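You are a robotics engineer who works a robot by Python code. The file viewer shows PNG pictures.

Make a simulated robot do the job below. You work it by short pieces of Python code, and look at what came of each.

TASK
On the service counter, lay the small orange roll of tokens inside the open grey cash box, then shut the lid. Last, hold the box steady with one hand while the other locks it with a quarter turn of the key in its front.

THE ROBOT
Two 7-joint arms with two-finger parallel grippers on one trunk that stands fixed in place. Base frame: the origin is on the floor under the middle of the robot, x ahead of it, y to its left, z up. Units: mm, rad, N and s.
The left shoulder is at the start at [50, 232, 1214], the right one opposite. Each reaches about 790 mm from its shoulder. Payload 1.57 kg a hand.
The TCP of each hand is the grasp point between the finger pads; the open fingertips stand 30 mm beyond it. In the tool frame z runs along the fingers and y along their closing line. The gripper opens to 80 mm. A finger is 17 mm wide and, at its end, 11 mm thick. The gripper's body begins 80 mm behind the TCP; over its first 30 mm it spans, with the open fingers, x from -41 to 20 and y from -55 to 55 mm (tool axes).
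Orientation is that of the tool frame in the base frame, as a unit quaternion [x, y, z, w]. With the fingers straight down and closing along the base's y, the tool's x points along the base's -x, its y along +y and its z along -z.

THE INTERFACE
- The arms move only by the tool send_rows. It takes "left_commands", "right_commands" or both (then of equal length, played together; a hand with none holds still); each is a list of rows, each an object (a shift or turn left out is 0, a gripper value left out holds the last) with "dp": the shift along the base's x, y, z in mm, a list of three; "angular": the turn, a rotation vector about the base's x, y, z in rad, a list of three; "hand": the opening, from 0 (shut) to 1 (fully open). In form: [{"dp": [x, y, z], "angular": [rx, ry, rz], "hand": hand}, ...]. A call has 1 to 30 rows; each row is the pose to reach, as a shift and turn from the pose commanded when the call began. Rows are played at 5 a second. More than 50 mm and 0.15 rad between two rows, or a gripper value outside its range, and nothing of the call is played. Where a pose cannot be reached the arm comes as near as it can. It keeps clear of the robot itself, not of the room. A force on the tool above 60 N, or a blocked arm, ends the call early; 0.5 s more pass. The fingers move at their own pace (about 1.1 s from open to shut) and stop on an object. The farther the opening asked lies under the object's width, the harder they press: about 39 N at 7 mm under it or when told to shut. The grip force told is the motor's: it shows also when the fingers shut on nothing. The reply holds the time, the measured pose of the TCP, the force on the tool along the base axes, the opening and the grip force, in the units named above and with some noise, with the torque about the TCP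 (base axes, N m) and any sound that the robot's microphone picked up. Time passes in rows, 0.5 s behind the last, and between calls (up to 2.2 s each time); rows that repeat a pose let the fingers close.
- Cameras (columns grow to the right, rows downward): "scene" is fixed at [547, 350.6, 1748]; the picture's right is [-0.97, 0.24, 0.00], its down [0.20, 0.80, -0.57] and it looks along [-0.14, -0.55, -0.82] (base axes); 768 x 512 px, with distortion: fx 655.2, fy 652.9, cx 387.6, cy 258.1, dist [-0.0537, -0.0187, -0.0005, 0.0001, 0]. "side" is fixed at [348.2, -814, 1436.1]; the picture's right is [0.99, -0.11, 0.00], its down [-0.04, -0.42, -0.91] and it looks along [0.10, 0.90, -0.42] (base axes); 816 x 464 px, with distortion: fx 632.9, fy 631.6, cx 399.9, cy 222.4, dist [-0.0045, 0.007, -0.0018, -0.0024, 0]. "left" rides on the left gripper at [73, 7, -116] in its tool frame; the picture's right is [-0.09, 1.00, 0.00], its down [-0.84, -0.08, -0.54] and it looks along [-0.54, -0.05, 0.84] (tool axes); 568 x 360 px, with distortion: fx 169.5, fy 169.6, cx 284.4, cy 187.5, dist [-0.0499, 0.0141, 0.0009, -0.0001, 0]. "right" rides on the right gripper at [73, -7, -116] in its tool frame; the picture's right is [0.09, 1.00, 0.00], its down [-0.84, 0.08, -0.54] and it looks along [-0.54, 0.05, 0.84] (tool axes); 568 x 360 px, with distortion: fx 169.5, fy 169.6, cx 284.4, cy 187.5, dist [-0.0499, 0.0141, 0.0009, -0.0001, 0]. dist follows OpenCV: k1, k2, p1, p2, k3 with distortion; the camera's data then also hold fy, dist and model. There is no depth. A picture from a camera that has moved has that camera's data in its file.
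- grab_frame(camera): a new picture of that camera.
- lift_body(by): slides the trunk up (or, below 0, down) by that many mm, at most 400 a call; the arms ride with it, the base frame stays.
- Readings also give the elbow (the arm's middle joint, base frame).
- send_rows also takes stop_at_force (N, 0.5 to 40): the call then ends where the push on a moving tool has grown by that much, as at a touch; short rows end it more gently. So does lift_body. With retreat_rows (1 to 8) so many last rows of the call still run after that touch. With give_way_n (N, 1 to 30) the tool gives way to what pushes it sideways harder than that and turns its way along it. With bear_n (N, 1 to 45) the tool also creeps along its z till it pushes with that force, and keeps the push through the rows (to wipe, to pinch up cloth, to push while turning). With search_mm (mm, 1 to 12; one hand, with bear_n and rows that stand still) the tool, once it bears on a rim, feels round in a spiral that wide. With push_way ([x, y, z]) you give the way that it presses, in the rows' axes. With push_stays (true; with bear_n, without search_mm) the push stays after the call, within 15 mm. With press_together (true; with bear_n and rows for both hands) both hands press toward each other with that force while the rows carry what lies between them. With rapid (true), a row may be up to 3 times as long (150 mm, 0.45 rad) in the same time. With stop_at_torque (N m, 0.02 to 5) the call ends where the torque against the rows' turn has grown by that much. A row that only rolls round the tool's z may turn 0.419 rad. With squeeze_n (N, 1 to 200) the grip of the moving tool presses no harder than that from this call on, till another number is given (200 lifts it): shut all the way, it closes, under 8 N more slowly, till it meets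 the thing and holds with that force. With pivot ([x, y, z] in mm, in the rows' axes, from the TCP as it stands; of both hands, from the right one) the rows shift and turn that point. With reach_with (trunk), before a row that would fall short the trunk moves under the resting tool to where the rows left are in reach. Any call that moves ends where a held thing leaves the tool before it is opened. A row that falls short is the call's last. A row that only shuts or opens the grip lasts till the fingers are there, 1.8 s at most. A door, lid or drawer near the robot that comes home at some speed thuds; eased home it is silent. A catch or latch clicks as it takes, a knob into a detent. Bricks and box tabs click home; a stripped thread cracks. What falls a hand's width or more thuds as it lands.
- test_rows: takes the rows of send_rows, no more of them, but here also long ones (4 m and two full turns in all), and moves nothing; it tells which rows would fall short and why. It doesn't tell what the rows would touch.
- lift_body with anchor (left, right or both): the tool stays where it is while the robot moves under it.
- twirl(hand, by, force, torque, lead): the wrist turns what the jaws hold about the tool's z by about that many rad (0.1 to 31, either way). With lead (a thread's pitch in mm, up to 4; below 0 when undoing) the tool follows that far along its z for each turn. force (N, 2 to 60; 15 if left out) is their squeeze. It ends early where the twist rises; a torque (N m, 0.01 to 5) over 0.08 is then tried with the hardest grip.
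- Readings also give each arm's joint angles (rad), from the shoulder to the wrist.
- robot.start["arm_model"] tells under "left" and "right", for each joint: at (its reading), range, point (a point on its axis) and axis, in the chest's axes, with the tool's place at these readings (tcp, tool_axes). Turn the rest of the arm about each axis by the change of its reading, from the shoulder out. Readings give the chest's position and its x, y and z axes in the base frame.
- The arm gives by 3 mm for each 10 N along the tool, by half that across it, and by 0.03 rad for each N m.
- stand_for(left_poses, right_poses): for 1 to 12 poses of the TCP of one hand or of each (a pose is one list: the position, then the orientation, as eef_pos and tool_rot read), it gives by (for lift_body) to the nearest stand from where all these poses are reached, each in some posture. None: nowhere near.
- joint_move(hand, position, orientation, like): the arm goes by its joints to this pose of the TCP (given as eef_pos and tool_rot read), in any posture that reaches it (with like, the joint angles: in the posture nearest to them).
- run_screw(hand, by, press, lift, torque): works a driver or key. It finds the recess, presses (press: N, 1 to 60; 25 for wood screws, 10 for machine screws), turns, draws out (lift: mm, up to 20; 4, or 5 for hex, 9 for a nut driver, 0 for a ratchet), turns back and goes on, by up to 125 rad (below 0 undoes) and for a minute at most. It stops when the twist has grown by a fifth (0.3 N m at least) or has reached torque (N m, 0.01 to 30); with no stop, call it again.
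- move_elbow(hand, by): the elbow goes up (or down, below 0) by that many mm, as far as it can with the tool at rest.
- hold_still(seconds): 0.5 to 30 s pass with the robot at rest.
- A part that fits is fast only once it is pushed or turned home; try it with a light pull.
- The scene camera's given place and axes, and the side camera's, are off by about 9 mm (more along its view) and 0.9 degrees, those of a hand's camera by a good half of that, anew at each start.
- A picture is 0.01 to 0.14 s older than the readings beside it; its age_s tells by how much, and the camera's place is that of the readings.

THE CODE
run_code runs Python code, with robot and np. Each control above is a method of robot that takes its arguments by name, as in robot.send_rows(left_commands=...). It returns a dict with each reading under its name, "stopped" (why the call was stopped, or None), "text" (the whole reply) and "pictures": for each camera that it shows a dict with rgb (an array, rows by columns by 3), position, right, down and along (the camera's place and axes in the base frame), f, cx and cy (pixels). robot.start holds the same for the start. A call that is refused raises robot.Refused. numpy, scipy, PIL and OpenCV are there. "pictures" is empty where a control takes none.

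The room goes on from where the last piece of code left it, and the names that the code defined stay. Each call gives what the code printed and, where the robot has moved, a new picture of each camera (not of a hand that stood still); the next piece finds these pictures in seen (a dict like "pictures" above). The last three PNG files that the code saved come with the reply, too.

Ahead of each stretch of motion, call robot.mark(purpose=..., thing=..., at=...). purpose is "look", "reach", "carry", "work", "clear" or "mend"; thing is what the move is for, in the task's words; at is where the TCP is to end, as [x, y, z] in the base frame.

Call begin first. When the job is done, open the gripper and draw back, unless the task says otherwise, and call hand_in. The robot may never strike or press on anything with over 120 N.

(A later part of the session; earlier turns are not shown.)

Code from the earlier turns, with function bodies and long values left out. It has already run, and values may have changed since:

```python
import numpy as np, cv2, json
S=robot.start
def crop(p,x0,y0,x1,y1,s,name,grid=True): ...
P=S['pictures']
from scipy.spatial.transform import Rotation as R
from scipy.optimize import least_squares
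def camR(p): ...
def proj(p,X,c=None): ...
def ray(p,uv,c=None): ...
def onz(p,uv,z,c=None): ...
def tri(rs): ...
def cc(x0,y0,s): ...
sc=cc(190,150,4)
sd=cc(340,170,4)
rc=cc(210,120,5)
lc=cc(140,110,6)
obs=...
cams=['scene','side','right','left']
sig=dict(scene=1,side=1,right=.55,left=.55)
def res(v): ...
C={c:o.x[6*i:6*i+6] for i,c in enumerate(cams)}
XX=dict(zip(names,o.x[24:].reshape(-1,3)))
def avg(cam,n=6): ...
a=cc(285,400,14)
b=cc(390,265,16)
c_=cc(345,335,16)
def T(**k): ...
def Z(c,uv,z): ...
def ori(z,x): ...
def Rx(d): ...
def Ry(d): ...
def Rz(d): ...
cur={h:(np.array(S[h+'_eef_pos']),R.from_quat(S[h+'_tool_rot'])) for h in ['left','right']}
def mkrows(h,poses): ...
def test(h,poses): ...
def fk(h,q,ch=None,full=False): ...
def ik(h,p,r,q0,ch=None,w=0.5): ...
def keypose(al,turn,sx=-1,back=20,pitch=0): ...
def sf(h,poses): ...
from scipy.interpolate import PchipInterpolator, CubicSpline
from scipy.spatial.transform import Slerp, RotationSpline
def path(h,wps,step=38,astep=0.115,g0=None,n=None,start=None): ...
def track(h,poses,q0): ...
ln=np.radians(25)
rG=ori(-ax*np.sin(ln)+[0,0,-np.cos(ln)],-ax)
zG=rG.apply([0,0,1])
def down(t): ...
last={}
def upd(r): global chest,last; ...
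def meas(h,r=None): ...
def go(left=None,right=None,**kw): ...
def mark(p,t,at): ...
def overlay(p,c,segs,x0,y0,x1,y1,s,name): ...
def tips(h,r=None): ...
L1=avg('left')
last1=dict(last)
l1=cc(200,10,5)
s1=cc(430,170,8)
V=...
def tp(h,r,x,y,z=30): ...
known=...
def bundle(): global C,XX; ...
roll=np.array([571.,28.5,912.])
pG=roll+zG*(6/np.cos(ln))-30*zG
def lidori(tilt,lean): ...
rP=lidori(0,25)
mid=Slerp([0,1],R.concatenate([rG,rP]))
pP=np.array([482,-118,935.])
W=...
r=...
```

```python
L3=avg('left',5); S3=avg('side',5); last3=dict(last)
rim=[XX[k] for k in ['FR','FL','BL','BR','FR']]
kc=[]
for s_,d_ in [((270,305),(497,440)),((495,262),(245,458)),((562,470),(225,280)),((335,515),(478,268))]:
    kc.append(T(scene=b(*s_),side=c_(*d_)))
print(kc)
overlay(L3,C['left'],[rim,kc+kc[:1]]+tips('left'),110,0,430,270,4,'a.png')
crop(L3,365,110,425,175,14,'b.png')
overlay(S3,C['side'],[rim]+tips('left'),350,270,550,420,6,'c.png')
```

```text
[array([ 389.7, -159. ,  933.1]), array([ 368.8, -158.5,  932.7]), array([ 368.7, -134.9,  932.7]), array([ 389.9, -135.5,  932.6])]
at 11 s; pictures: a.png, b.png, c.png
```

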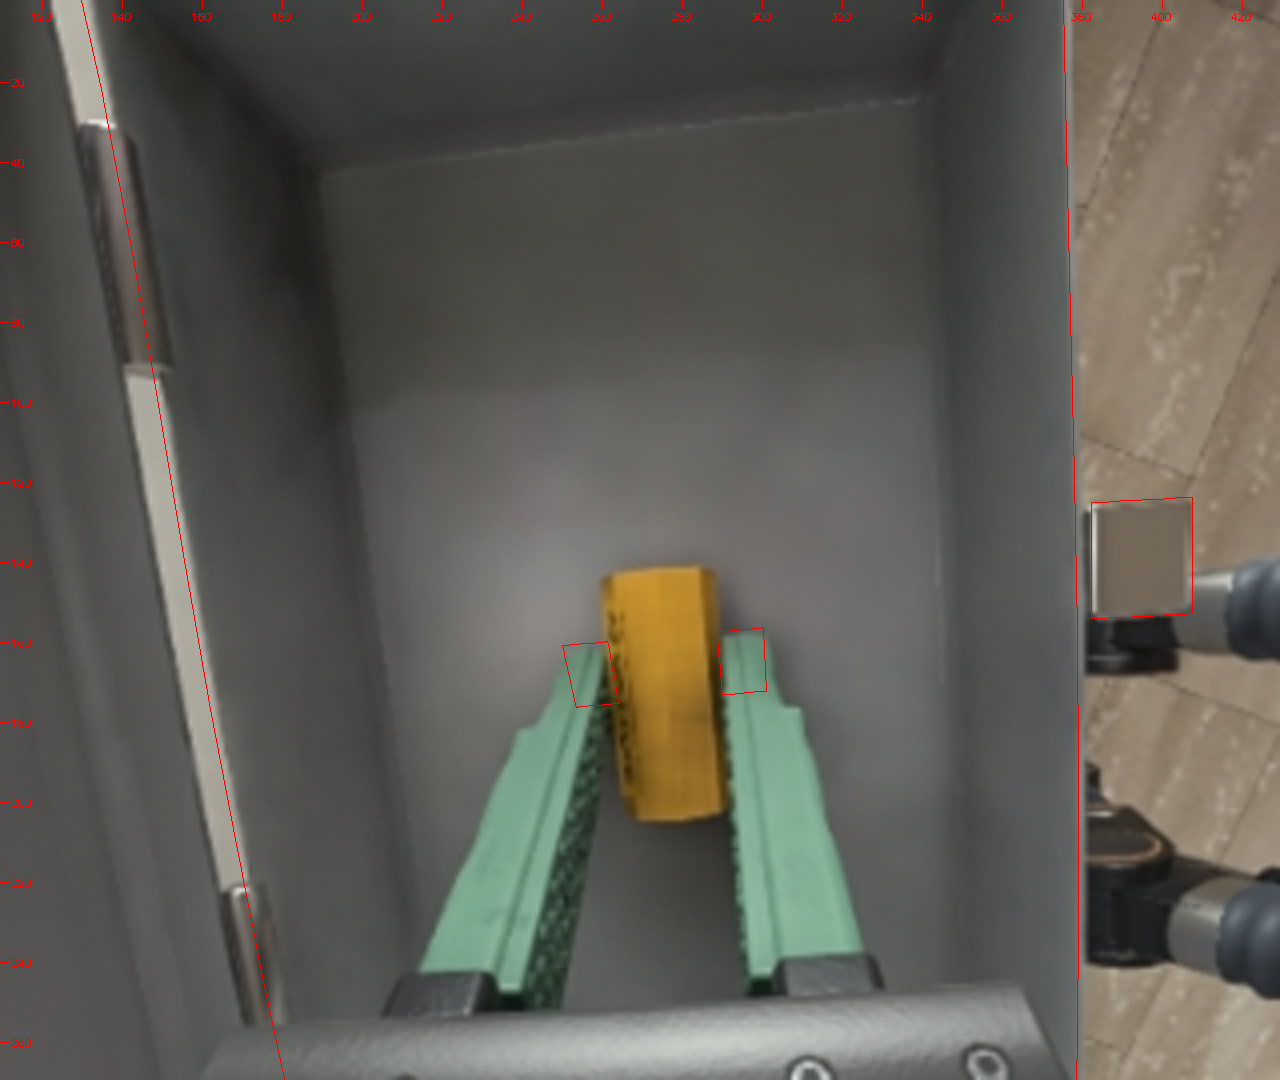

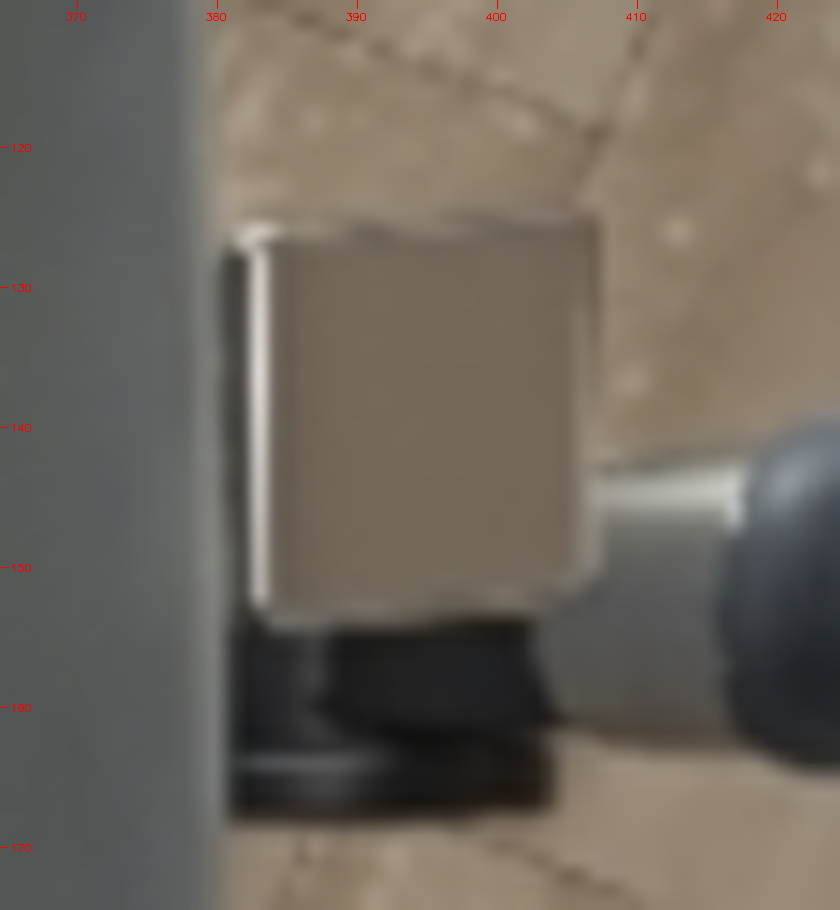

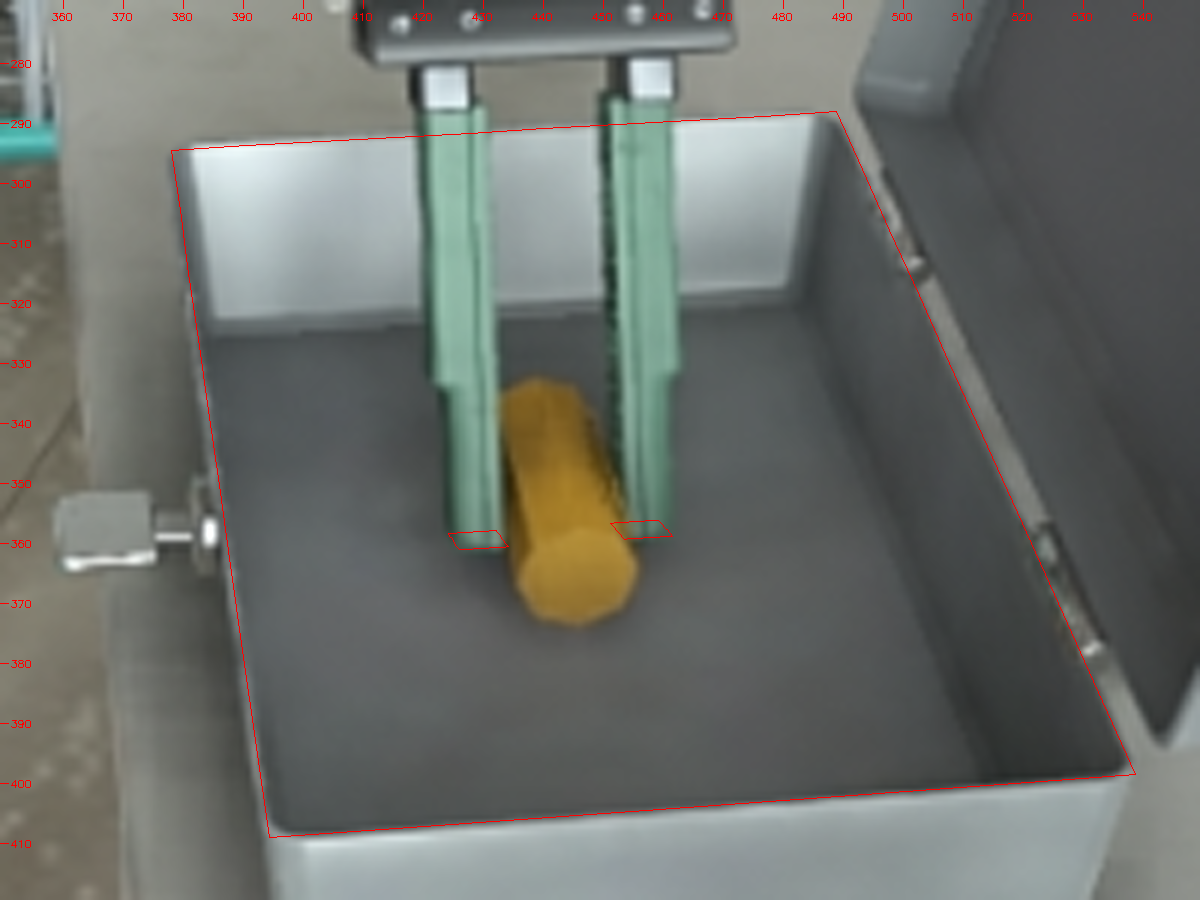

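```python
print('lid outer',T(scene=sc(70,140),side=sd(1102,420)),T(scene=sc(150,770),side=sd(818,80)))
print('lid tab',T(scene=sc(135,305),side=sd(940,245)),T(scene=sc(160,490),side=sd(857,152)))
print('hinge',T(scene=sc(350,437),side=sd(768,832)),T(scene=sc(412,758),side=sd(648,578)))
H=np.array([568.8,953.])
def lidpt(th,r_,t_):
    th=np.radians(th); return H+r_*np.array([-np.cos(th),np.sin(th)])+t_*np.array([np.sin(th),np.cos(th)])
print(lidpt(105.8,168,0),lidpt(105.8,168,22.5),lidpt(105.8,174,5))
def dn(t): t=np.radians(t); return np.array([np.sin(t),-np.cos(t)]),np.array([np.cos(t),np.sin(t)])
def lpose(c,t,g,lean=40,y=-124):
    r_=lidori(t,lean)   # near finger is tool +y, leading corner is tool -x
    return (np.array([c[0],y,c[1]])-r_.apply([-8.5,g/2,30]),r_,g/80)
print(lidori(20,40).as_matrix())
outl=np.vstack([np.linspace(p,q,40) for p,q in [((168,0),(168,2)),((168,2),(174,2)),((174,2),(174,8)),((174,8),(168,8)),((168,8),(168,23)),((168,23),(100,23)),((100,21),(166,21)),((166,21),(166,0))]])
def free(c,t,g,th0):
    d,n=dn(t); ok=[]
    for th in np.arange(max(th0-25,0),min(th0+25,106),.25):
        Q=np.array([lidpt(th,*q) for q in outl[::2]])-c; u=Q@d; v=Q@n
        hit=((u<0)&(u>-100)&(((v<0)&(v>-11))|((v>g)&(v<g+11)))).any()
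        if not hit: ok.append(th)
    ok=np.array(ok); sp=np.split(ok,np.where(np.diff(ok)>.3)[0]+1)
    return [(float(s[0]),float(s[-1])) for s in sp if len(s)]
plan=[]
for th,t,g,s,off in [(105.8,20,50,28,16),(104,20,43,28,19),(100,20,37,27,18),(95,20,32,25,11),(89,21,32,23,9),(83,22,32,21,6),(76,23,32,19,3),(68,25,32,18,1),(59,28,35,17,0),(50,31,39,17,0),(41,34,43,17,0),(32,37,47,17,0),(24,40,52,16,0),(17,43,57,16,0),(12,45,62,15,0),(8,45,62,14,0)]:
    d,n=dn(t); c=lidpt(th,168,0)+s*d-off*n; plan.append((c,t,g,th))
plan+=[(np.array(c,float),45,62,2) for c in [(407,961),(403,957.5),(400,955),(397,953.5),(393,953),(386,954)]]
for c,t,g,th in plan: print(th,c.round(1),free(c,t,g,th))
LW=[lpose(c,t,g) for c,t,g,th in plan]
p0=cur['left'][0]
WA=[(p0+[0,0,-2],rP,0.),(p0+[0,0,-2],rP,50/80)]
WB=path('left',[(p0+[0,4,45],rP),lpose((495,1055),10,50,33),lpose((548,1124),18,50,39),lpose((592,1124),20,50),LW[0]],g0=50/80,start=WA[-1][:2],step=32)
print(len(WB),test('left',WB[::2]+LW))
```

```text
lid outer [ 635.9 -267.4 1108.4] [ 636.4  -26.6 1108.2]
lid tab [ 621.2 -183.1 1119.9] [ 620.9 -112.4 1118.8]
hinge [ 569.4 -236.8  954.9] [569.3 -97.6 953.7]
[ 614.543 1114.653] [ 636.193 1108.526] [ 620.988 1119.065]
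[[-0.22  -0.94   0.262]
 [-0.766  0.    -0.643]
 [ 0.604 -0.342 -0.72 ]]
105.8 [ 609.1 1082.9] [(80.8, 87.05), (99.55, 105.8)]
104 [ 601.2 1083.2] [(79.0, 84.25), (96.75, 105.75)]
100 [ 590.3 1086.9] [(75.0, 81.0), (93.25, 99.5)]
95 [ 581.7 1093.1] [(70.0, 79.0), (91.25, 95.0)]
89 [ 565.7 1096.3] [(64.0, 73.75), (86.0, 89.5), (102.25, 105.75)]
83 [ 550.6 1098. ] [(58.0, 69.0), (81.0, 84.25), (97.0, 105.75)]
76 [ 532.8 1097.3] [(51.0, 62.75), (75.0, 78.0), (90.5, 100.75)]
68 [ 512.6 1092. ] [(43.0, 55.0), (67.75, 70.75), (82.75, 92.75)]
59 [ 490.3 1082. ] [(34.0, 45.75), (59.0, 63.0), (75.0, 83.75)]
50 [ 469.6 1067.1] [(25.0, 36.5), (50.25, 55.0), (67.25, 74.75)]
41 [ 451.5 1049.1] [(16.0, 27.0), (41.25, 46.5), (59.75, 65.75)]
32 [ 436.6 1028.4] [(7.0, 18.0), (32.25, 38.25), (52.25, 56.75)]
24 [ 425.6 1009.1] [(0.0, 9.5), (24.5, 31.25), (46.5, 48.75)]
17 [419.1 990.4] [(0.0, 3.0), (17.5, 25.5), (41.75, 41.75)]
12 [415.1 977.3] [(12.75, 21.75)]
8 [412.3 966.5] [(9.0, 16.75)]
2 [407. 961.] [(5.75, 14.0)]
2 [403.  957.5] [(3.5, 11.5)]
2 [400. 955.] [(1.75, 10.5)]
2 [397.  953.5] [(0.25, 9.5)]
2 [393. 953.] [(0.0, 9.0)]
2 [386. 954.] [(0.0, 9.0), (25.75, 26.75)]
13 every row is in reach
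at 11 s; pictures: scene, side
```

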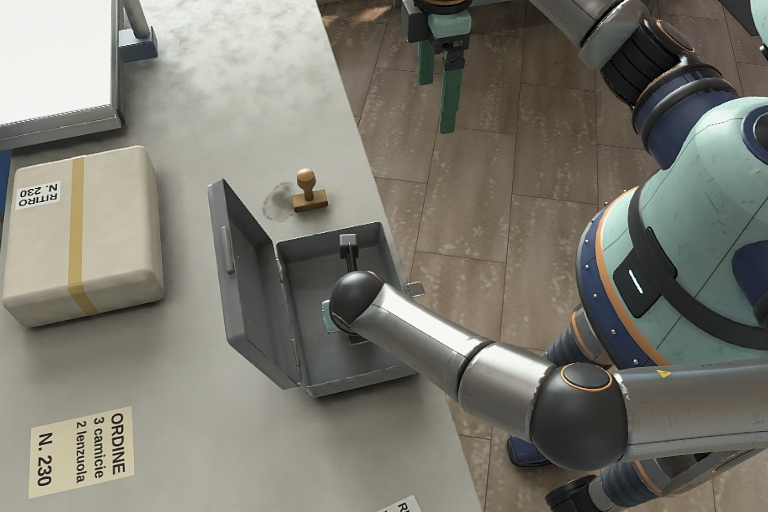

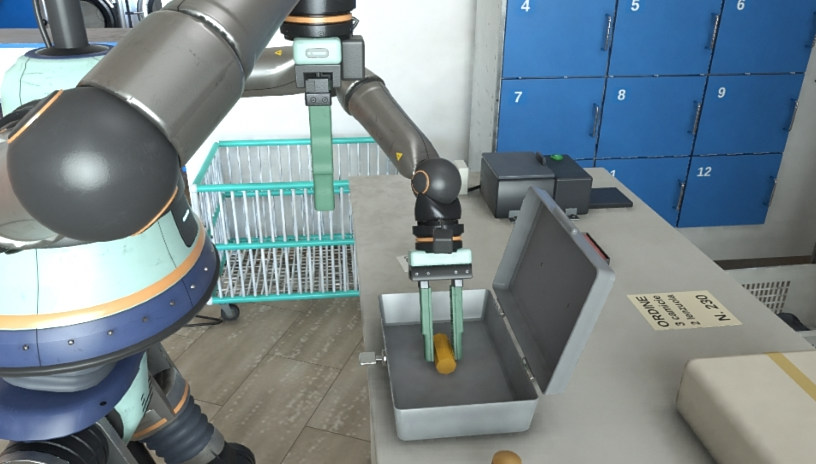

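```python
mark('carry','orange roll of tokens',WA[-1][0])
r=go(left=WA)
mark('reach','lid of the cash box',LW[0][0])
r=go(left=WB); print(LW[0][0])
```

```text
time: 11.6
left_eef_pos: [482.4, -119.2, 937.1]
left_tool_rot: [-0.69, 0.69, -0.154, -0.156]
left_wrist_force: [-0.7, -0.3, -0.8]
left_torque: [0.0, 0.0, 0.0]
left_finger_gap: 50.5
left_grasp_force: 0.1
left_joint angles: [1.679, -0.073, -2.103, 1.112, -0.911, 0.778, -0.668]
left_elbow: [344.5, 193.4, 1236.0]
right_eef_pos: [336.6, -236.6, 1234.8]
right_tool_rot: [0.0, 1.0, 0.001, 0.0]
right_wrist_force: [0.8, -1.0, -0.3]
right_torque: [0.04, 0.01, -0.01]
right_finger_gap: 80.1
right_grasp_force: 0.0
right_joint angles: [2.103, 0.939, -1.389, 1.909, -1.026, 2.011, -2.014]
right_elbow: [210.1, -458.3, 1314.5]
left joints allow a turn about the tool's z of: [2.443, -4.014]
trunk travel left (down, up): [-383.0, 60.0]
chest position: [0.2, 0.0, 1214.5]
chest axes: [[1.0, 0.0, 0.0], [0.0, 1.0, 0.0], [0.0, 0.0, 1.0]]
time: 14.6
left_eef_pos: [622.2, -111.6, 1118.6]
left_tool_rot: [-0.612, 0.696, -0.355, -0.124]
left_wrist_force: [0.2, 0.0, -0.6]
left_torque: [-0.01, -0.03, -0.02]
left_finger_gap: 50.5
left_grasp_force: 0.1
left_joint angles: [1.751, -0.052, -1.784, 0.677, -0.871, 0.904, -1.133]
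left_elbow: [338.7, 197.6, 1261.6]
right_eef_pos: [336.7, -236.6, 1234.9]
right_tool_rot: [0.0, 1.0, 0.001, 0.0]
right_wrist_force: [0.3, -0.9, 0.3]
right_torque: [-0.02, 0.0, 0.01]
right_finger_gap: 80.1
right_grasp_force: 0.0
right_joint angles: [2.103, 0.939, -1.389, 1.909, -1.026, 2.011, -2.014]
right_elbow: [210.1, -458.3, 1314.5]
left joints allow a turn about the tool's z of: [1.92, -4.363]
trunk travel left (down, up): [-383.0, 60.0]
chest position: [0.2, 0.0, 1214.5]
chest axes: [[1.0, 0.0, 0.0], [0.0, 1.0, -0.0001], [0.0, 0.0001, 1.0]]
[ 622.848 -111.228 1118.149]
at 15 s; pictures: scene, left, side
```

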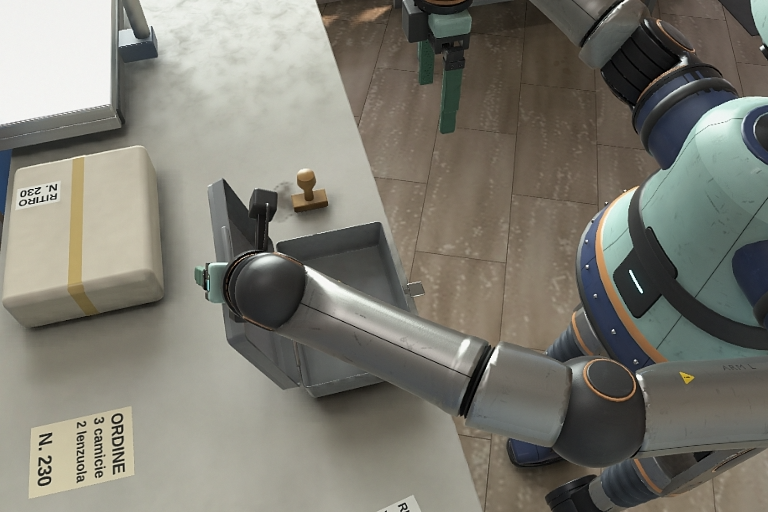

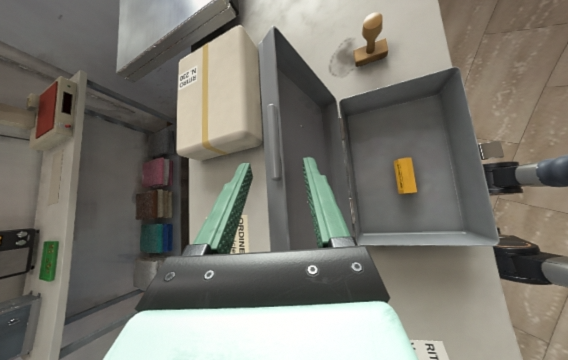

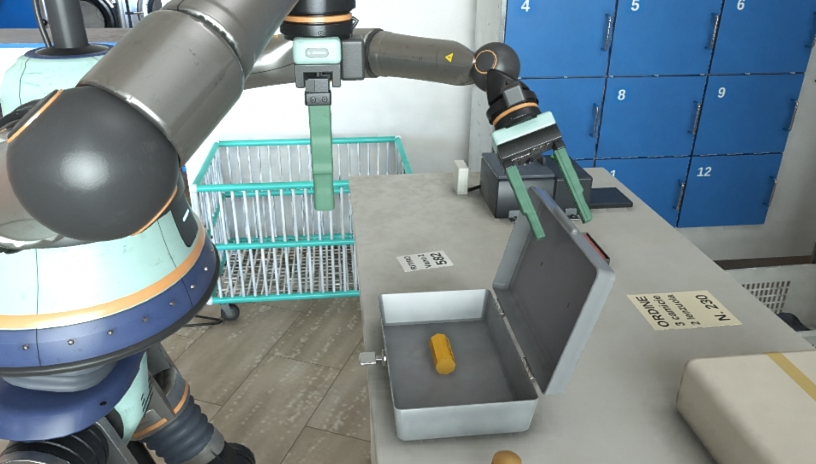

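```python
L4=avg('left',4); last4=dict(last)
mark('work','lid of the cash box',LW[-1][0])
r=go(left=LW[1:15]); print(LW[14][0])
L5=avg('left',4); S5=avg('side',4); last5=dict(last)
def lidbox(th): return [[[lidpt(th,r_,t_)[0],y,lidpt(th,r_,t_)[1]] for r_,y in [(0,-268),(168,-268),(168,-26),(0,-26)]] for t_ in (0,23)]
overlay(S5,C['side'],[rim]+lidbox(12.75)+tips('left'),330,220,570,450,5,'a.png')
overlay(L5,C['left'],[rim,kc+kc[:1]]+lidbox(12.75)+tips('left'),180,50,380,260,5,'b.png')
```

```text
time: 17.9
left_eef_pos: [416.7, -111.6, 1019.5]
left_tool_rot: [-0.52, 0.706, -0.48, 0.031]
left_wrist_force: [-0.9, 0.1, -1.3]
left_torque: [0.04, -0.01, 0.01]
left_finger_gap: 62.4
left_grasp_force: 1.2
left_joint angles: [2.36, -0.344, -2.56, 2.042, -0.138, -0.696, -1.178]
left_elbow: [254.1, 123.4, 1396.8]
right_eef_pos: [336.8, -236.9, 1234.5]
right_tool_rot: [0.0, 1.0, 0.001, 0.0]
right_wrist_force: [-0.1, 0.4, -0.4]
right_torque: [-0.01, -0.01, 0.0]
right_finger_gap: 80.1
right_grasp_force: 0.1
right_joint angles: [2.103, 0.939, -1.389, 1.909, -1.026, 2.011, -2.014]
right_elbow: [210.1, -458.3, 1314.5]
left joints allow a turn about the tool's z of: [0.0, -6.109]
trunk travel left (down, up): [-383.0, 60.0]
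chest position: [0.3, -0.1, 1214.3]
chest axes: [[1.0, 0.0, -0.0002], [0.0, 1.0, 0.0002], [0.0002, -0.0002, 1.0]]
[ 416.884 -111.228 1019.357]
at 18 s; pictures: scene, left, side, a.png, b.png
```

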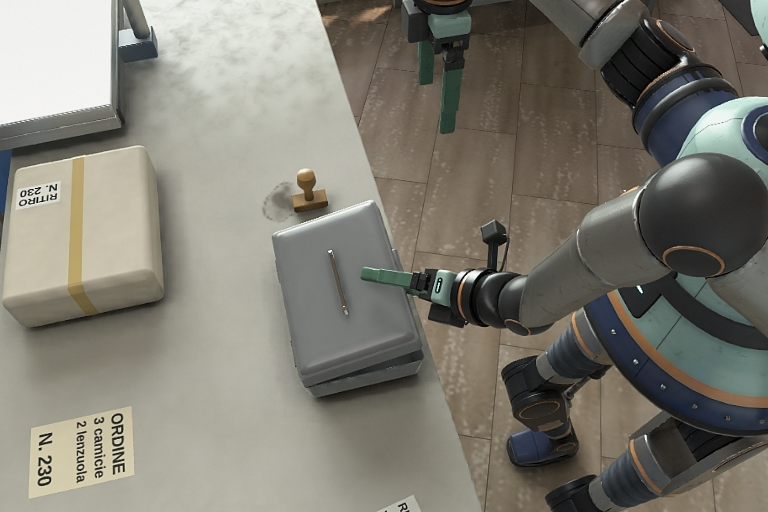

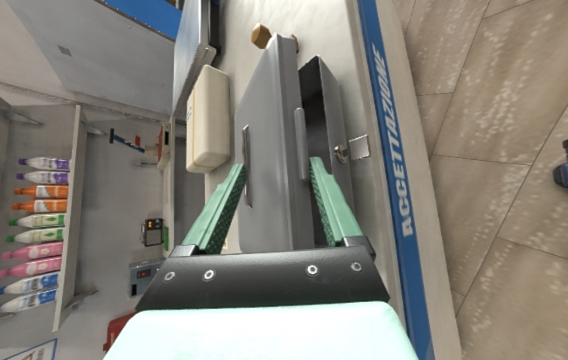

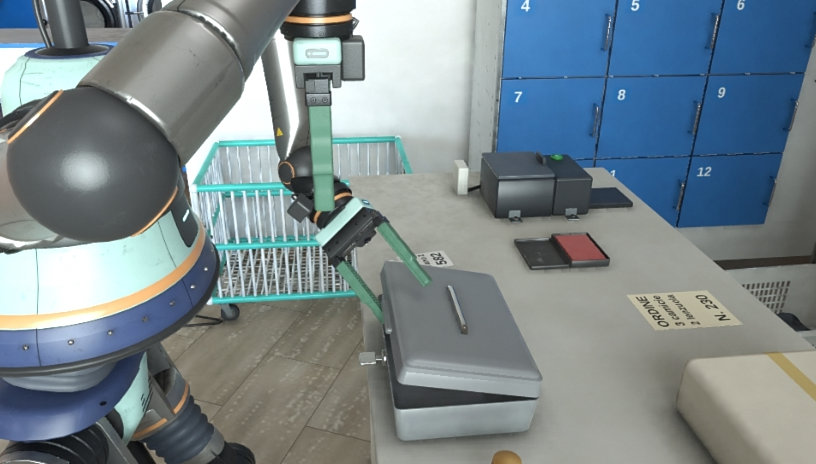

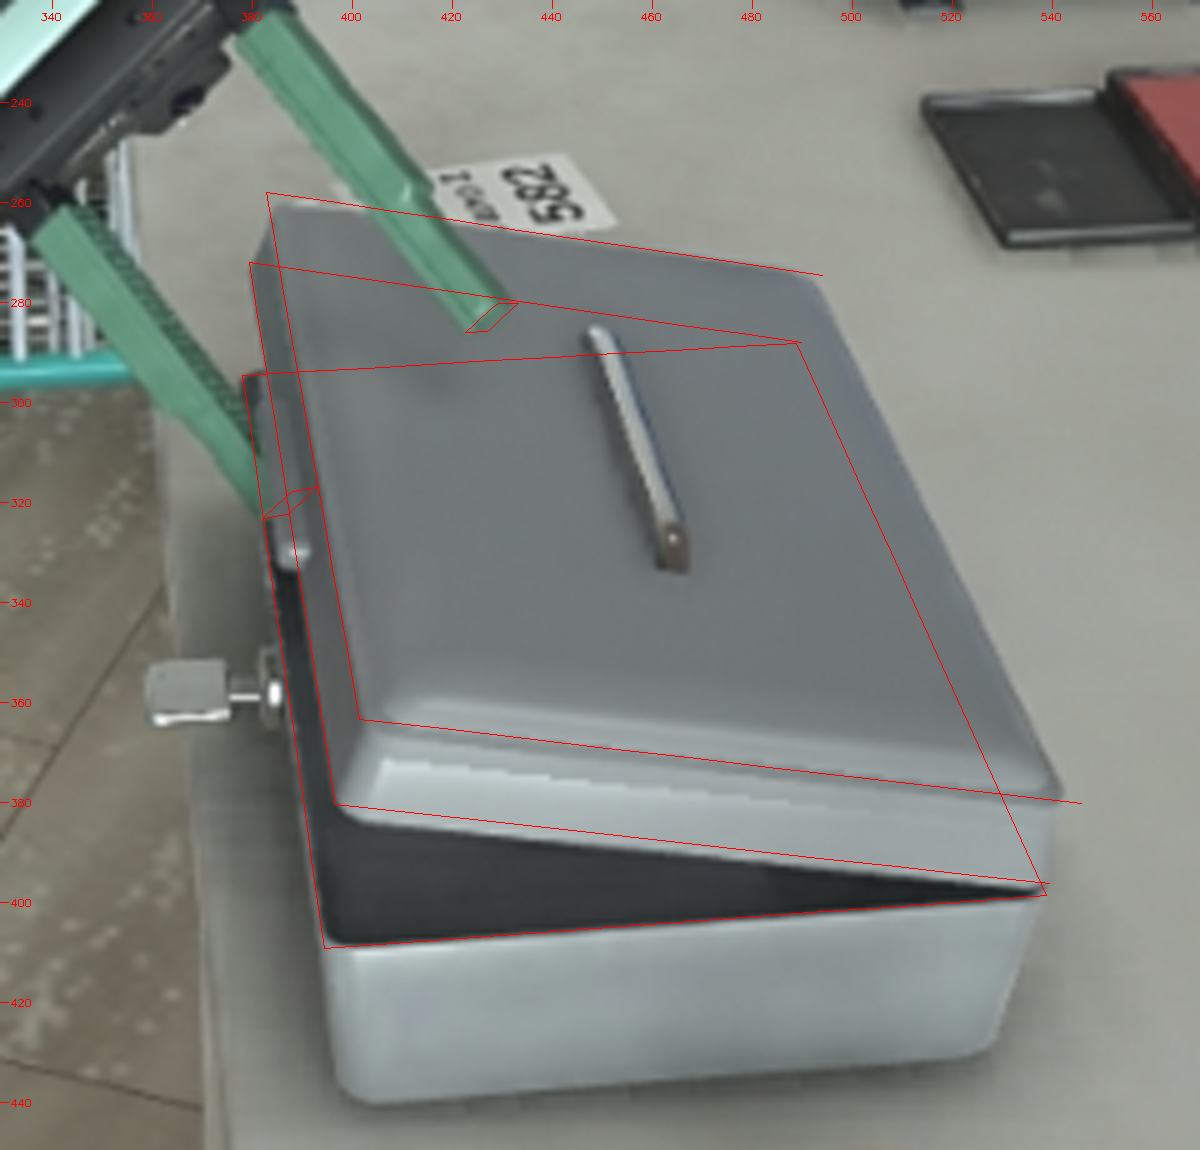

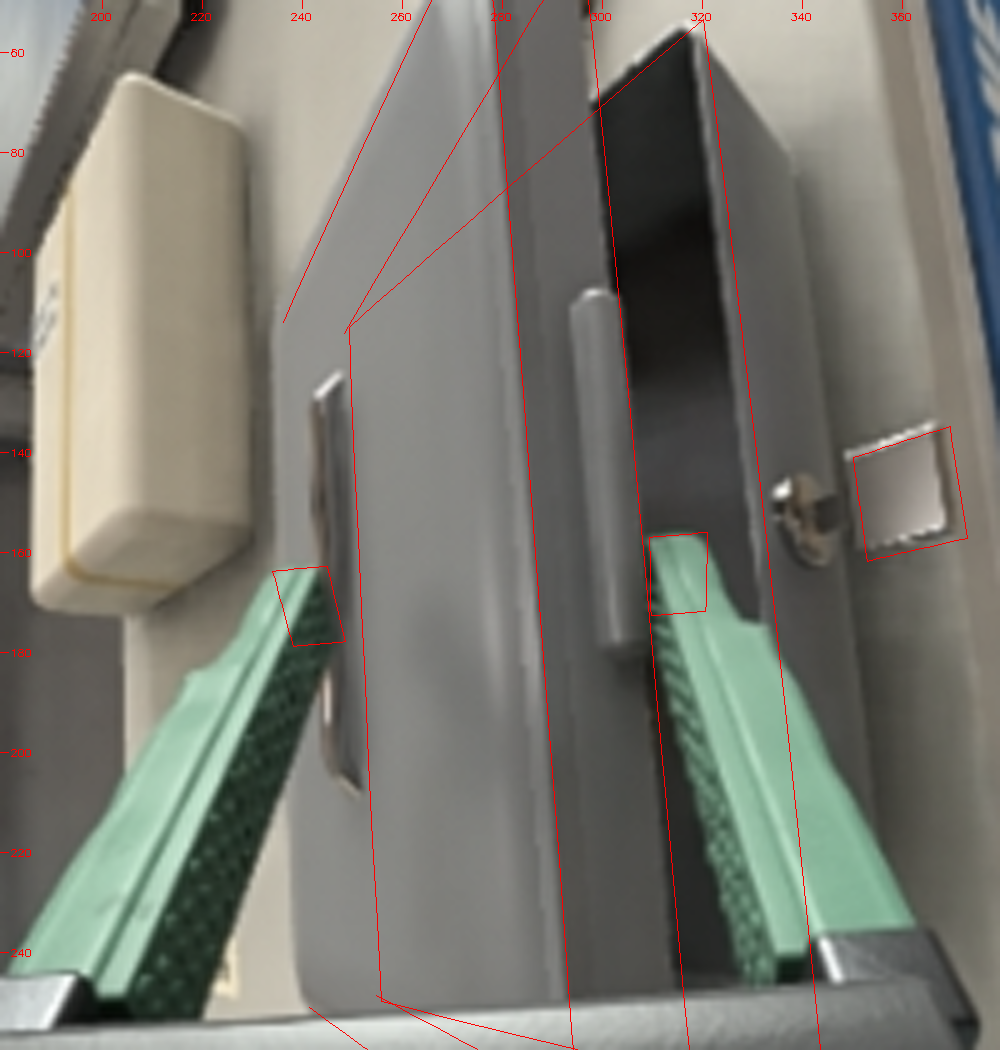

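```python
l5=cc(180,50,5); l3=cc(365,110,14); s5=cc(330,220,5); s3=cc(350,270,6)
V['L3']=(L3,'left'); V['L5']=(L5,'left')
obs['key']['L3']=l3(423,420); obs['key']['L5']=l5(898,487)
obs['FR']['L5']=l5(693,20)
known+=[('side',s5(477,330),tp('left',last5,8.5,-36)),('side',s3(483,548),tp('left',last3,8.5,18)),('side',s3(647,538),tp('left',last3,8.5,-18))]
known=[k for k in known if not (k[0]=='side' and abs(k[1][0]-s5(477,330)[0])<1e-6)]
bundle()
print('handle',tri([ray(S5,s5(672,535),C['side']),ray(L5,l5(318,400),C['left'])]),tri([ray(S5,s5(596,330),C['side']),ray(L5,l5(330,765),C['left'])]))
K=np.array([379.3,-147.3,932.5])
q0=np.array(last['right_joint angles'])
for seed in [[-0.7,0.1,-0.4,2.17,-1.8,-0.4,0.14],[-0.4,0.55,-0.9,2.2,-1.6,-0.7,0.11],[-0.07,0.85,-1.22,2.2,-1.43,-1.0,0.11],[0.4,0.95,-1.7,2.2,-1.3,-1.3,0.2]]:
    p,r_=keypose(33,0,-1,60)
    q,e=ik('right',p,r_,np.array(seed)); print('goal',q.round(2),e,fk('right',q,None,True)[2][3].round())
    for s in np.linspace(0,1,9)[1:]:
        pos,rot,pts=fk('right',q0+(q-q0)*s,None,True); print('   ',pos.round(),rot[:,2].round(2),pts[5].round(),pts[3].round())
    for qq,e in track('right',[keypose(33,t,-1) for t in range(0,91,15)],q)[::2]: print('  cw',qq.round(2),round(e),fk('right',qq,None,True)[2][3].round())
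    for qq,e in track('right',[keypose(33,-t,-1) for t in range(0,91,15)],q)[2::2]: print('  ccw',qq.round(2),round(e),fk('right',qq,None,True)[2][3].round())
```

```text
BR [ 567.5 -270.3  952.6] {'scene': [0.5, 0.3], 'side': [0.1, 0.3], 'right': [-0.1, 0.4], 'left': [0.1, 0.6]}
FR [ 402.8 -269.9  952.6] {'scene': [-0.4, 0.4], 'side': [0.1, -0.3], 'right': [-0.4, -0.3], 'left': [-0.5, 1.1], 'L5': [0.9, -0.0]}
FL [402.8 -24.3 952.4] {'scene': [-0.0, -0.1], 'side': [0.3, 0.4], 'right': [0.1, 0.6], 'left': [-0.9, 0.9], 'L1': [0.7, 0.2]}
BL [568.  -23.8 952.5] {'scene': [1.4, 0.4], 'side': [0.0, -0.2], 'left': [-0.6, 0.1], 'L1': [-0.8, -0.0]}
LR [ 615.  -267.8 1116.8] {'scene': [-0.0, -0.1], 'side': [-0.0, 0.2], 'right': [0.3, 0.2]}
LL [ 615.6  -26.3 1115.1] {'scene': [0.1, 0.4], 'side': [0.2, -0.2], 'left': [-1.1, -0.1]}
key [ 379.6 -147.6  934.1] {'scene': [0.3, -0.3], 'side': [0.4, -0.2], 'right': [0.4, 0.0], 'left': [-0.1, -0.1], 'L3': [-0.1, -1.0], 'L5': [0.4, 1.2]}
p1 [450.3 189.8 899. ] {'side': [-0.1, -0.0], 'right': [-0.1, -0.1], 'left': [-0.5, -0.2], 'L1': [-0.1, 0.3]}
p2 [539.9 208.2 898.9] {'side': [-0.1, -0.5], 'right': [-0.5, -0.1]}
p3 [548.7 150.1 899.1] {'side': [0.0, 0.2], 'right': [0.1, -0.2], 'left': [0.2, 0.2]}
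p4 [460.3 133.5 898.9] {'side': [-0.3, 0.2], 'right': [0.6, -0.0], 'left': [0.1, -0.1], 'scene': [-0.7, -0.3], 'L1': [0.3, 0.2]}
o1 [810.   19.5 898.9] {'scene': [-0.2, -0.4], 'side': [-0.7, 0.3], 'left': [-0.4, 0.1], 'L1': [-0.2, 0.7]}
o2 [950.5  18.9 899.2] {'scene': [-0.3, 0.1], 'side': [0.0, -0.0], 'left': [-0.0, -0.1], 'L1': [0.3, -0.4]}
o3 [947.8 -80.8 899.2] {'side': [0.4, 0.0], 'left': [0.1, -0.2], 'L1': [0.4, -0.0]}
o4 [809.5 -79.6 898.8] {'scene': [-0.3, 0.1], 'side': [-0.4, -0.5], 'L1': [-0.2, -0.5]}
stamp [ 500.3 -376.1  969.1] {'scene': [-0.1, -0.1], 'side': [-0.2, 0.1], 'left': [0.3, 0.4]}
rA [579.4  55.1 912.4] {'scene': [0.4, 0.1], 'left': [-0.2, -0.2], 'side': [0.6, -0.1]}
rB [563.9   2.7 914.5] {'scene': [-0.0, -0.0], 'left': [0.1, -0.1]}
rC [572.2  28.2 911.3] {'scene': [-0.1, -0.1], 'left': [-0.1, -0.2], 'L1': [0.1, 0.2]}
{'scene': array([ 4.092, -7.966, -5.357, -0.006,  0.005, -0.007]), 'side': array([ 0.822,  1.267, -2.366,  0.001, -0.002,  0.001]), 'right': array([-2.538, -0.182,  5.872,  0.002, -0.   ,  0.   ]), 'left': array([ 7.673,  0.962, -5.396,  0.008, -0.003, -0.002])}
[('scene', [0.5, -0.1]), ('scene', [-0.0, -1.5]), ('scene', [0.7, 0.4]), ('scene', [-0.7, -1.5]), ('side', [-0.3, -0.4]), ('L1', [0.2, -0.5]), ('L1', [-0.7, 0.3]), ('L1', [0.9, -0.1]), ('L1', [-0.3, -0.1]), ('left', [0.7, -0.8]), ('left', [-0.6, -0.6]), ('right', [0.7, -0.9]), ('right', [-0.9, -0.6]), ('right', [0.2, 0.6]), ('right', [-0.7, 0.6]), ('side', [-0.1, -0.6]), ('side', [-0.2, 0.8]), ('side', [0.4, 0.6]), ('side', [-0.3, 0.5])]
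handle [ 493.522 -195.996 1006.276] [ 492.002 -101.21  1007.731]
goal [-0.54  1.04 -0.52  2.17 -2.07 -0.52  1.01] 0.003650262178661928 [ -16. -480. 1069.]
    [ 379. -183. 1165.] [ 0.01  0.27 -0.96] [ 376. -240. 1367.] [ 232. -461. 1257.]
    [ 408. -137. 1104.] [ 0.06  0.51 -0.86] [ 396. -245. 1284.] [ 233. -463. 1199.]
    [ 426. -105. 1053.] [ 0.15  0.69 -0.7 ] [ 395. -251. 1201.] [ 216. -466. 1144.]
    [ 434.  -91. 1010.] [ 0.28  0.8  -0.54] [ 374. -258. 1122.] [ 183. -469. 1098.]
    [429. -96. 974.] [ 0.44  0.81 -0.37] [ 336. -266. 1053.] [ 138. -472. 1066.]
    [ 411. -116.  947.] [ 0.6   0.76 -0.23] [ 284. -275.  996.] [  86. -475. 1050.]
    [ 377. -146.  932.] [ 0.74  0.66 -0.11] [ 221. -285.  956.] [  33. -478. 1051.]
    [ 329. -180.  933.] [ 0.84  0.54 -0.  ] [ 153. -294.  933.] [ -16. -480. 1069.]
  cw [-0.4   0.9  -0.52  2.13 -2.03 -0.36  0.95] 0 [  -8. -457. 1032.]
  cw [-0.22  0.84 -0.8   1.89 -2.25 -0.8   1.57] 0 [  19. -441. 1008.]
  cw [-0.14  0.65 -0.9   1.69 -2.28 -1.11  1.97] 0 [  27. -397.  970.]
  cw [-0.12  0.45 -0.93  1.57 -2.2  -1.33  2.3 ] 0 [  31. -345.  942.]
  ccw [-0.09  1.14 -0.86  2.36 -0.85 -0.57 -0.45] 0 [  52. -494. 1078.]
  ccw [ 0.21  1.05 -1.08  2.5  -0.37 -1.04 -1.28] 0 [  93. -479. 1059.]
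  ccw [ 0.38  0.78 -1.24  2.49 -0.37 -1.59 -1.83] 0 [ 139. -425. 1009.]
goal [-0.31  1.17 -0.81  2.17 -1.89 -0.67  0.89] 0.014661943117609558 [  24. -497. 1087.]
    [ 378. -185. 1165.] [ 0.01  0.28 -0.96] [ 377. -244. 1367.] [ 227. -464. 1261.]
    [ 406. -141. 1104.] [ 0.05  0.52 -0.85] [ 396. -251. 1283.] [ 226. -469. 1208.]
    [ 425. -112. 1052.] [ 0.14  0.7  -0.7 ] [ 394. -259. 1199.] [ 210. -474. 1160.]
    [ 432.  -99. 1008.] [ 0.28  0.8  -0.54] [ 373. -267. 1121.] [ 182. -479. 1120.]
    [ 426. -103.  972.] [ 0.44  0.82 -0.38] [ 334. -274. 1052.] [ 145. -484. 1093.]
    [ 407. -120.  946.] [ 0.59  0.77 -0.24] [ 282. -281.  996.] [ 103. -489. 1078.]
    [ 374. -147.  932.] [ 0.73  0.67 -0.11] [ 220. -288.  956.] [  62. -493. 1076.]
    [ 329. -180.  932.] [ 0.84  0.54 -0.  ] [ 153. -294.  933.] [  24. -497. 1087.]
  cw [-0.21  1.04 -0.79  2.13 -1.81 -0.53  0.81] 0 [  31. -479. 1054.]
  cw [-0.08  0.91 -0.99  1.89 -2.11 -0.89  1.48] 0 [  45. -454. 1020.]
  cw [-0.04  0.7  -1.05  1.69 -2.16 -1.19  1.9 ] 0 [  51. -409.  978.]
  cw [-0.03  0.5  -1.07  1.57 -2.1  -1.41  2.24] 0 [  53. -358.  947.]
  ccw [ 0.04  1.18 -1.    2.36 -0.89 -0.61 -0.37] 0 [  66. -498. 1087.]
  ccw [ 0.31  1.08 -1.19  2.5  -0.39 -1.06 -1.22] 0 [ 105. -483. 1068.]
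  ccw [ 0.47  0.79 -1.32  2.49 -0.35 -1.61 -1.77] 0 [ 154. -429. 1020.]
goal [ 0.06  1.25 -1.25  2.17 -1.77 -0.83  0.83] 0.0022807585813516126 [  63. -505. 1103.]
    [ 378. -187. 1166.] [ 0.01  0.28 -0.96] [ 376. -246. 1367.] [ 223. -465. 1268.]
    [ 408. -146. 1105.] [ 0.06  0.51 -0.86] [ 395. -254. 1284.] [ 222. -472. 1222.]
    [ 426. -118. 1052.] [ 0.15  0.68 -0.71] [ 394. -262. 1201.] [ 209. -479. 1181.]
    [ 433. -105. 1007.] [ 0.28  0.78 -0.55] [ 373. -269. 1123.] [ 187. -485. 1147.]
    [ 426. -106.  971.] [ 0.43  0.81 -0.4 ] [ 335. -276. 1054.] [ 159. -491. 1122.]
    [ 406. -120.  945.] [ 0.58  0.77 -0.25] [ 283. -283.  998.] [ 127. -496. 1106.]
    [ 373. -146.  932.] [ 0.72  0.68 -0.12] [ 221. -289.  957.] [  94. -501. 1100.]
    [ 329. -180.  933.] [ 0.84  0.54 -0.  ] [ 153. -294.  933.] [  63. -505. 1103.]
  cw [ 0.14  1.14 -1.21  2.13 -1.66 -0.72  0.76] 0 [  76. -493. 1078.]
  cw [ 0.16  0.97 -1.3   1.89 -1.95 -1.04  1.39] 0 [  84. -465. 1036.]
  cw [ 0.15  0.76 -1.32  1.69 -2.01 -1.33  1.82] 0 [  89. -421.  991.]
  cw [ 0.13  0.55 -1.3   1.57 -1.95 -1.54  2.18] 0 [  89. -371.  956.]
  ccw [ 0.31  1.22 -1.31  2.36 -0.93 -0.7  -0.26] 0 [  92. -503. 1103.]
  ccw [ 0.54  1.1  -1.43  2.5  -0.41 -1.11 -1.1 ] 0 [ 130. -486. 1087.]
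  ccw [ 0.67  0.81 -1.52  2.49 -0.29 -1.66 -1.63] 0 [ 185. -433. 1045.]
goal [ 0.53  1.26 -1.78  2.17 -1.67 -0.98  0.8 ] 0.0019564044742952065 [ 102. -506. 1118.]
    [ 378. -188. 1167.] [ 0.01  0.27 -0.96] [ 375. -244. 1369.] [ 220. -465. 1276.]
    [ 409. -148. 1105.] [ 0.07  0.49 -0.87] [ 395. -252. 1288.] [ 220. -472. 1240.]
    [ 428. -121. 1051.] [ 0.16  0.66 -0.73] [ 394. -259. 1205.] [ 212. -479. 1206.]
    [ 434. -106. 1005.] [ 0.28  0.76 -0.58] [ 375. -266. 1127.] [ 197. -485. 1176.]
    [ 426. -105.  969.] [ 0.42  0.8  -0.42] [ 337. -274. 1057.] [ 178. -491. 1151.]
    [ 405. -117.  945.] [ 0.57  0.78 -0.26] [ 285. -281. 1000.] [ 154. -496. 1133.]
    [ 372. -143.  932.] [ 0.71  0.69 -0.12] [ 222. -288.  957.] [ 128. -502. 1122.]
    [ 329. -180.  933.] [ 0.84  0.54 -0.  ] [ 153. -294.  933.] [ 102. -506. 1118.]
  cw [ 0.59  1.16 -1.73  2.13 -1.56 -0.91  0.75] 0 [ 122. -495. 1100.]
  cw [ 0.52  0.98 -1.75  1.89 -1.78 -1.23  1.32] 0 [ 136. -466. 1056.]
  cw [ 0.44  0.77 -1.71  1.69 -1.81 -1.53  1.75] 0 [ 143. -423. 1009.]
  cw [ 0.37  0.58 -1.63  1.57 -1.75 -1.74  2.12] 0 [ 141. -376.  973.]
  ccw [ 0.75  1.23 -1.78  2.36 -0.97 -0.82 -0.14] 0 [ 127. -503. 1125.]
  ccw [ 0.94  1.09 -1.86  2.5  -0.43 -1.18 -0.92] 0 [ 170. -484. 1119.]
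  ccw [ 1.02  0.78 -1.88  2.49 -0.19 -1.72 -1.38] 0 [ 237. -426. 1093.]
at 18 s; pictures: none, as the robot has not moved
```

```python
K=np.array([379.5,-147.4,933.])
def rroute(al,ymid=-240,xm=345):
    p,r_=keypose(al,0,-1,60)
    q,e=ik('right',p,r_,np.array([-0.07,0.85,-1.22,2.2,-1.43,-1.0,0.11]))
    wp=[]
    cs=PchipInterpolator([0,.25,.5,.75,1],[cur['right'][0],[xm,ymid,1115],[xm,ymid,1015],[xm-5,ymid+25,950],p])
    for s in np.linspace(0,1,9)[1:]:
        wp.append((cs(s),R.from_matrix(fk('right',q0+(q-q0)*s)[1]),1-s*0.7))
    wp[-1]=(p,r_,0.3)
    return wp
for al in [20,25,30,35]:
    wp=rroute(al)
    print(al,'cw ',test('right',wp+[keypose(al,t,-1) for t in range(0,106,15)]+[keypose(al,90,-1,55)]))
    print(al,'ccw',test('right',wp+[keypose(al,-t,-1) for t in range(0,106,15)]+[keypose(al,-90,-1,55)]))
for q,e in track('right',path('right',rroute(30)),q0)[::2]: print(q.round(2),round(e,1),fk('right',q,None,True)[2][3].round(),fk('right',q,None,True)[2][5].round())
print(len(path('right',rroute(30))))
```

```text
20 cw  right hand would fall short: row 7, 8, 9, 10, 11, 12, 13, 14, 15, 16, 17 (row 7: joint 4 at its end (1 is at the shoulder); short by 9.0 mm and 2.077 rad; no clear posture reaches the last pose from here; it does with the tool turned by [-0.087, 0.0, 0.244] rad about the base axes; with reach_with the robot looks for a place from which the rows are in reach)
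20 ccw right hand would fall short: row 7, 8, 9, 10, 11, 12, 13, 14, 15, 16, 17 (row 7: joint 4 at its end (1 is at the shoulder); short by 9.0 mm and 2.077 rad; no clear posture reaches the last pose from here; it does with the tool turned by [0.175, 0.0, 0.489] rad about the base axes; with reach_with the robot looks for a place from which the rows are in reach)
25 cw  right hand would fall short: row 7, 8, 9, 10, 11, 12, 13, 14, 15, 16, 17 (row 7: joint 4 at its end (1 is at the shoulder); short by 8.0 mm and 2.147 rad; no clear posture reaches the last pose from here; it does with the tool turned by [-0.07, 0.192, 0.175] rad about the base axes; with reach_with the robot looks for a place from which the rows are in reach)
25 ccw right hand would fall short: row 7, 8, 9, 10, 11, 12, 13, 14, 15, 16, 17 (row 7: joint 4 at its end (1 is at the shoulder); short by 8.0 mm and 2.147 rad; the last pose is in reach with the trunk moved by -350.0 mm; with reach_with the robot looks for a place from which the rows are in reach)
30 cw  right hand would fall short: row 7, 8, 9, 10, 11, 12, 13, 14, 15, 16, 17 (row 7: joint 4 at its end (1 is at the shoulder); short by 8.0 mm and 2.217 rad; the last pose is in reach with the trunk moved by -100.0 mm; with reach_with the robot looks for a place from which the rows are in reach)
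30 ccw right hand would fall short: row 7, 8, 9, 10, 11, 12, 13, 14, 15, 16, 17 (row 7: joint 4 at its end (1 is at the shoulder); short by 8.0 mm and 2.217 rad; the last pose is in reach with the trunk moved by -350.0 mm; with reach_with the robot looks for a place from which the rows are in reach)
35 cw  right hand would fall short: row 7, 8, 9, 10, 11, 12, 13, 14, 15, 16, 17 (row 7: joint 4 at its end (1 is at the shoulder); short by 7.0 mm and 2.251 rad; another posture of the arm reaches the last pose; with reach_with the robot looks for a place from which the rows are in reach)
35 ccw right hand would fall short: row 7, 8, 9, 10, 11, 12, 13, 14, 15, 16, 17 (row 7: joint 4 at its end (1 is at the shoulder); short by 7.0 mm and 2.251 rad; the last pose is in reach with the trunk moved by -300.0 mm; with reach_with the robot looks for a place from which the rows are in reach)
[ 2.09  0.96 -1.39  1.92 -1.02  1.99 -2.  ] 0.0 [ 210. -462. 1310.] [ 338. -242. 1440.]
[ 2.04  1.05 -1.41  1.96 -1.02  1.87 -1.9 ] 0.0 [ 195. -478. 1291.] [ 343. -266. 1413.]
[ 1.97  1.17 -1.44  2.02 -1.03  1.73 -1.79] 0.0 [ 173. -495. 1269.] [ 343. -294. 1380.]
[ 1.9   1.27 -1.47  2.06 -1.02  1.59 -1.7 ] 0.0 [ 151. -507. 1251.] [ 344. -319. 1346.]
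[ 1.84  1.36 -1.51  2.09 -1.01  1.45 -1.61] 0.0 [ 127. -516. 1236.] [ 340. -341. 1310.]
[ 1.77  1.45 -1.56  2.12 -1.    1.3  -1.54] 0.0 [ 104. -522. 1225.] [ 334. -361. 1274.]
[ 1.7   1.53 -1.62  2.14 -0.97  1.16 -1.47] 0.0 [  83. -526. 1218.] [ 327. -377. 1237.]
[ 1.64  1.59 -1.69  2.15 -0.92  1.01 -1.42] 0.0 [  66. -527. 1213.] [ 316. -391. 1200.]
[ 1.57  1.63 -1.76  2.15 -0.84  0.88 -1.4 ] 0.0 [  54. -527. 1210.] [ 306. -402. 1164.]
[ 1.52  1.65 -1.84  2.15 -0.72  0.74 -1.4 ] 0.0 [  45. -527. 1209.] [ 293. -409. 1130.]
[ 1.48  1.66 -1.93  2.14 -0.54  0.63 -1.46] 0.0 [  42. -527. 1208.] [ 279. -413. 1096.]
[ 1.45  1.65 -2.04  2.13 -0.29  0.52 -1.59] 0.0 [  45. -527. 1206.] [ 263. -409. 1065.]
[ 1.43  1.62 -2.15  2.13  0.09  0.46 -1.82] 0.0 [  52. -527. 1203.] [ 247. -402. 1036.]
[ 1.38  1.57 -2.23  2.14  0.54  0.47 -2.13] 0.0 [  65. -527. 1199.] [ 230. -390. 1010.]
[ 1.29  1.51 -2.26  2.15  0.92  0.55 -2.36] 0.0 [  80. -525. 1193.] [ 212. -375.  989.]
[ 1.19  1.44 -2.27  2.15  1.18  0.69 -2.46] 0.0 [  97. -522. 1182.] [ 195. -357.  970.]
[ 1.1   1.36 -2.27  2.17  1.37  0.84 -2.49] 0.0 [ 113. -517. 1168.] [ 178. -336.  956.]
[ 1.    1.26 -2.26  2.18  1.5   1.02 -2.46] 0.0 [ 131. -508. 1147.] [ 162. -311.  942.]
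[ 0.92  1.18 -2.24  2.19  1.59  1.16 -2.43] 0.0 [ 144. -498. 1127.] [ 148. -287.  934.]
38
at 18 s; pictures: scene, side
```

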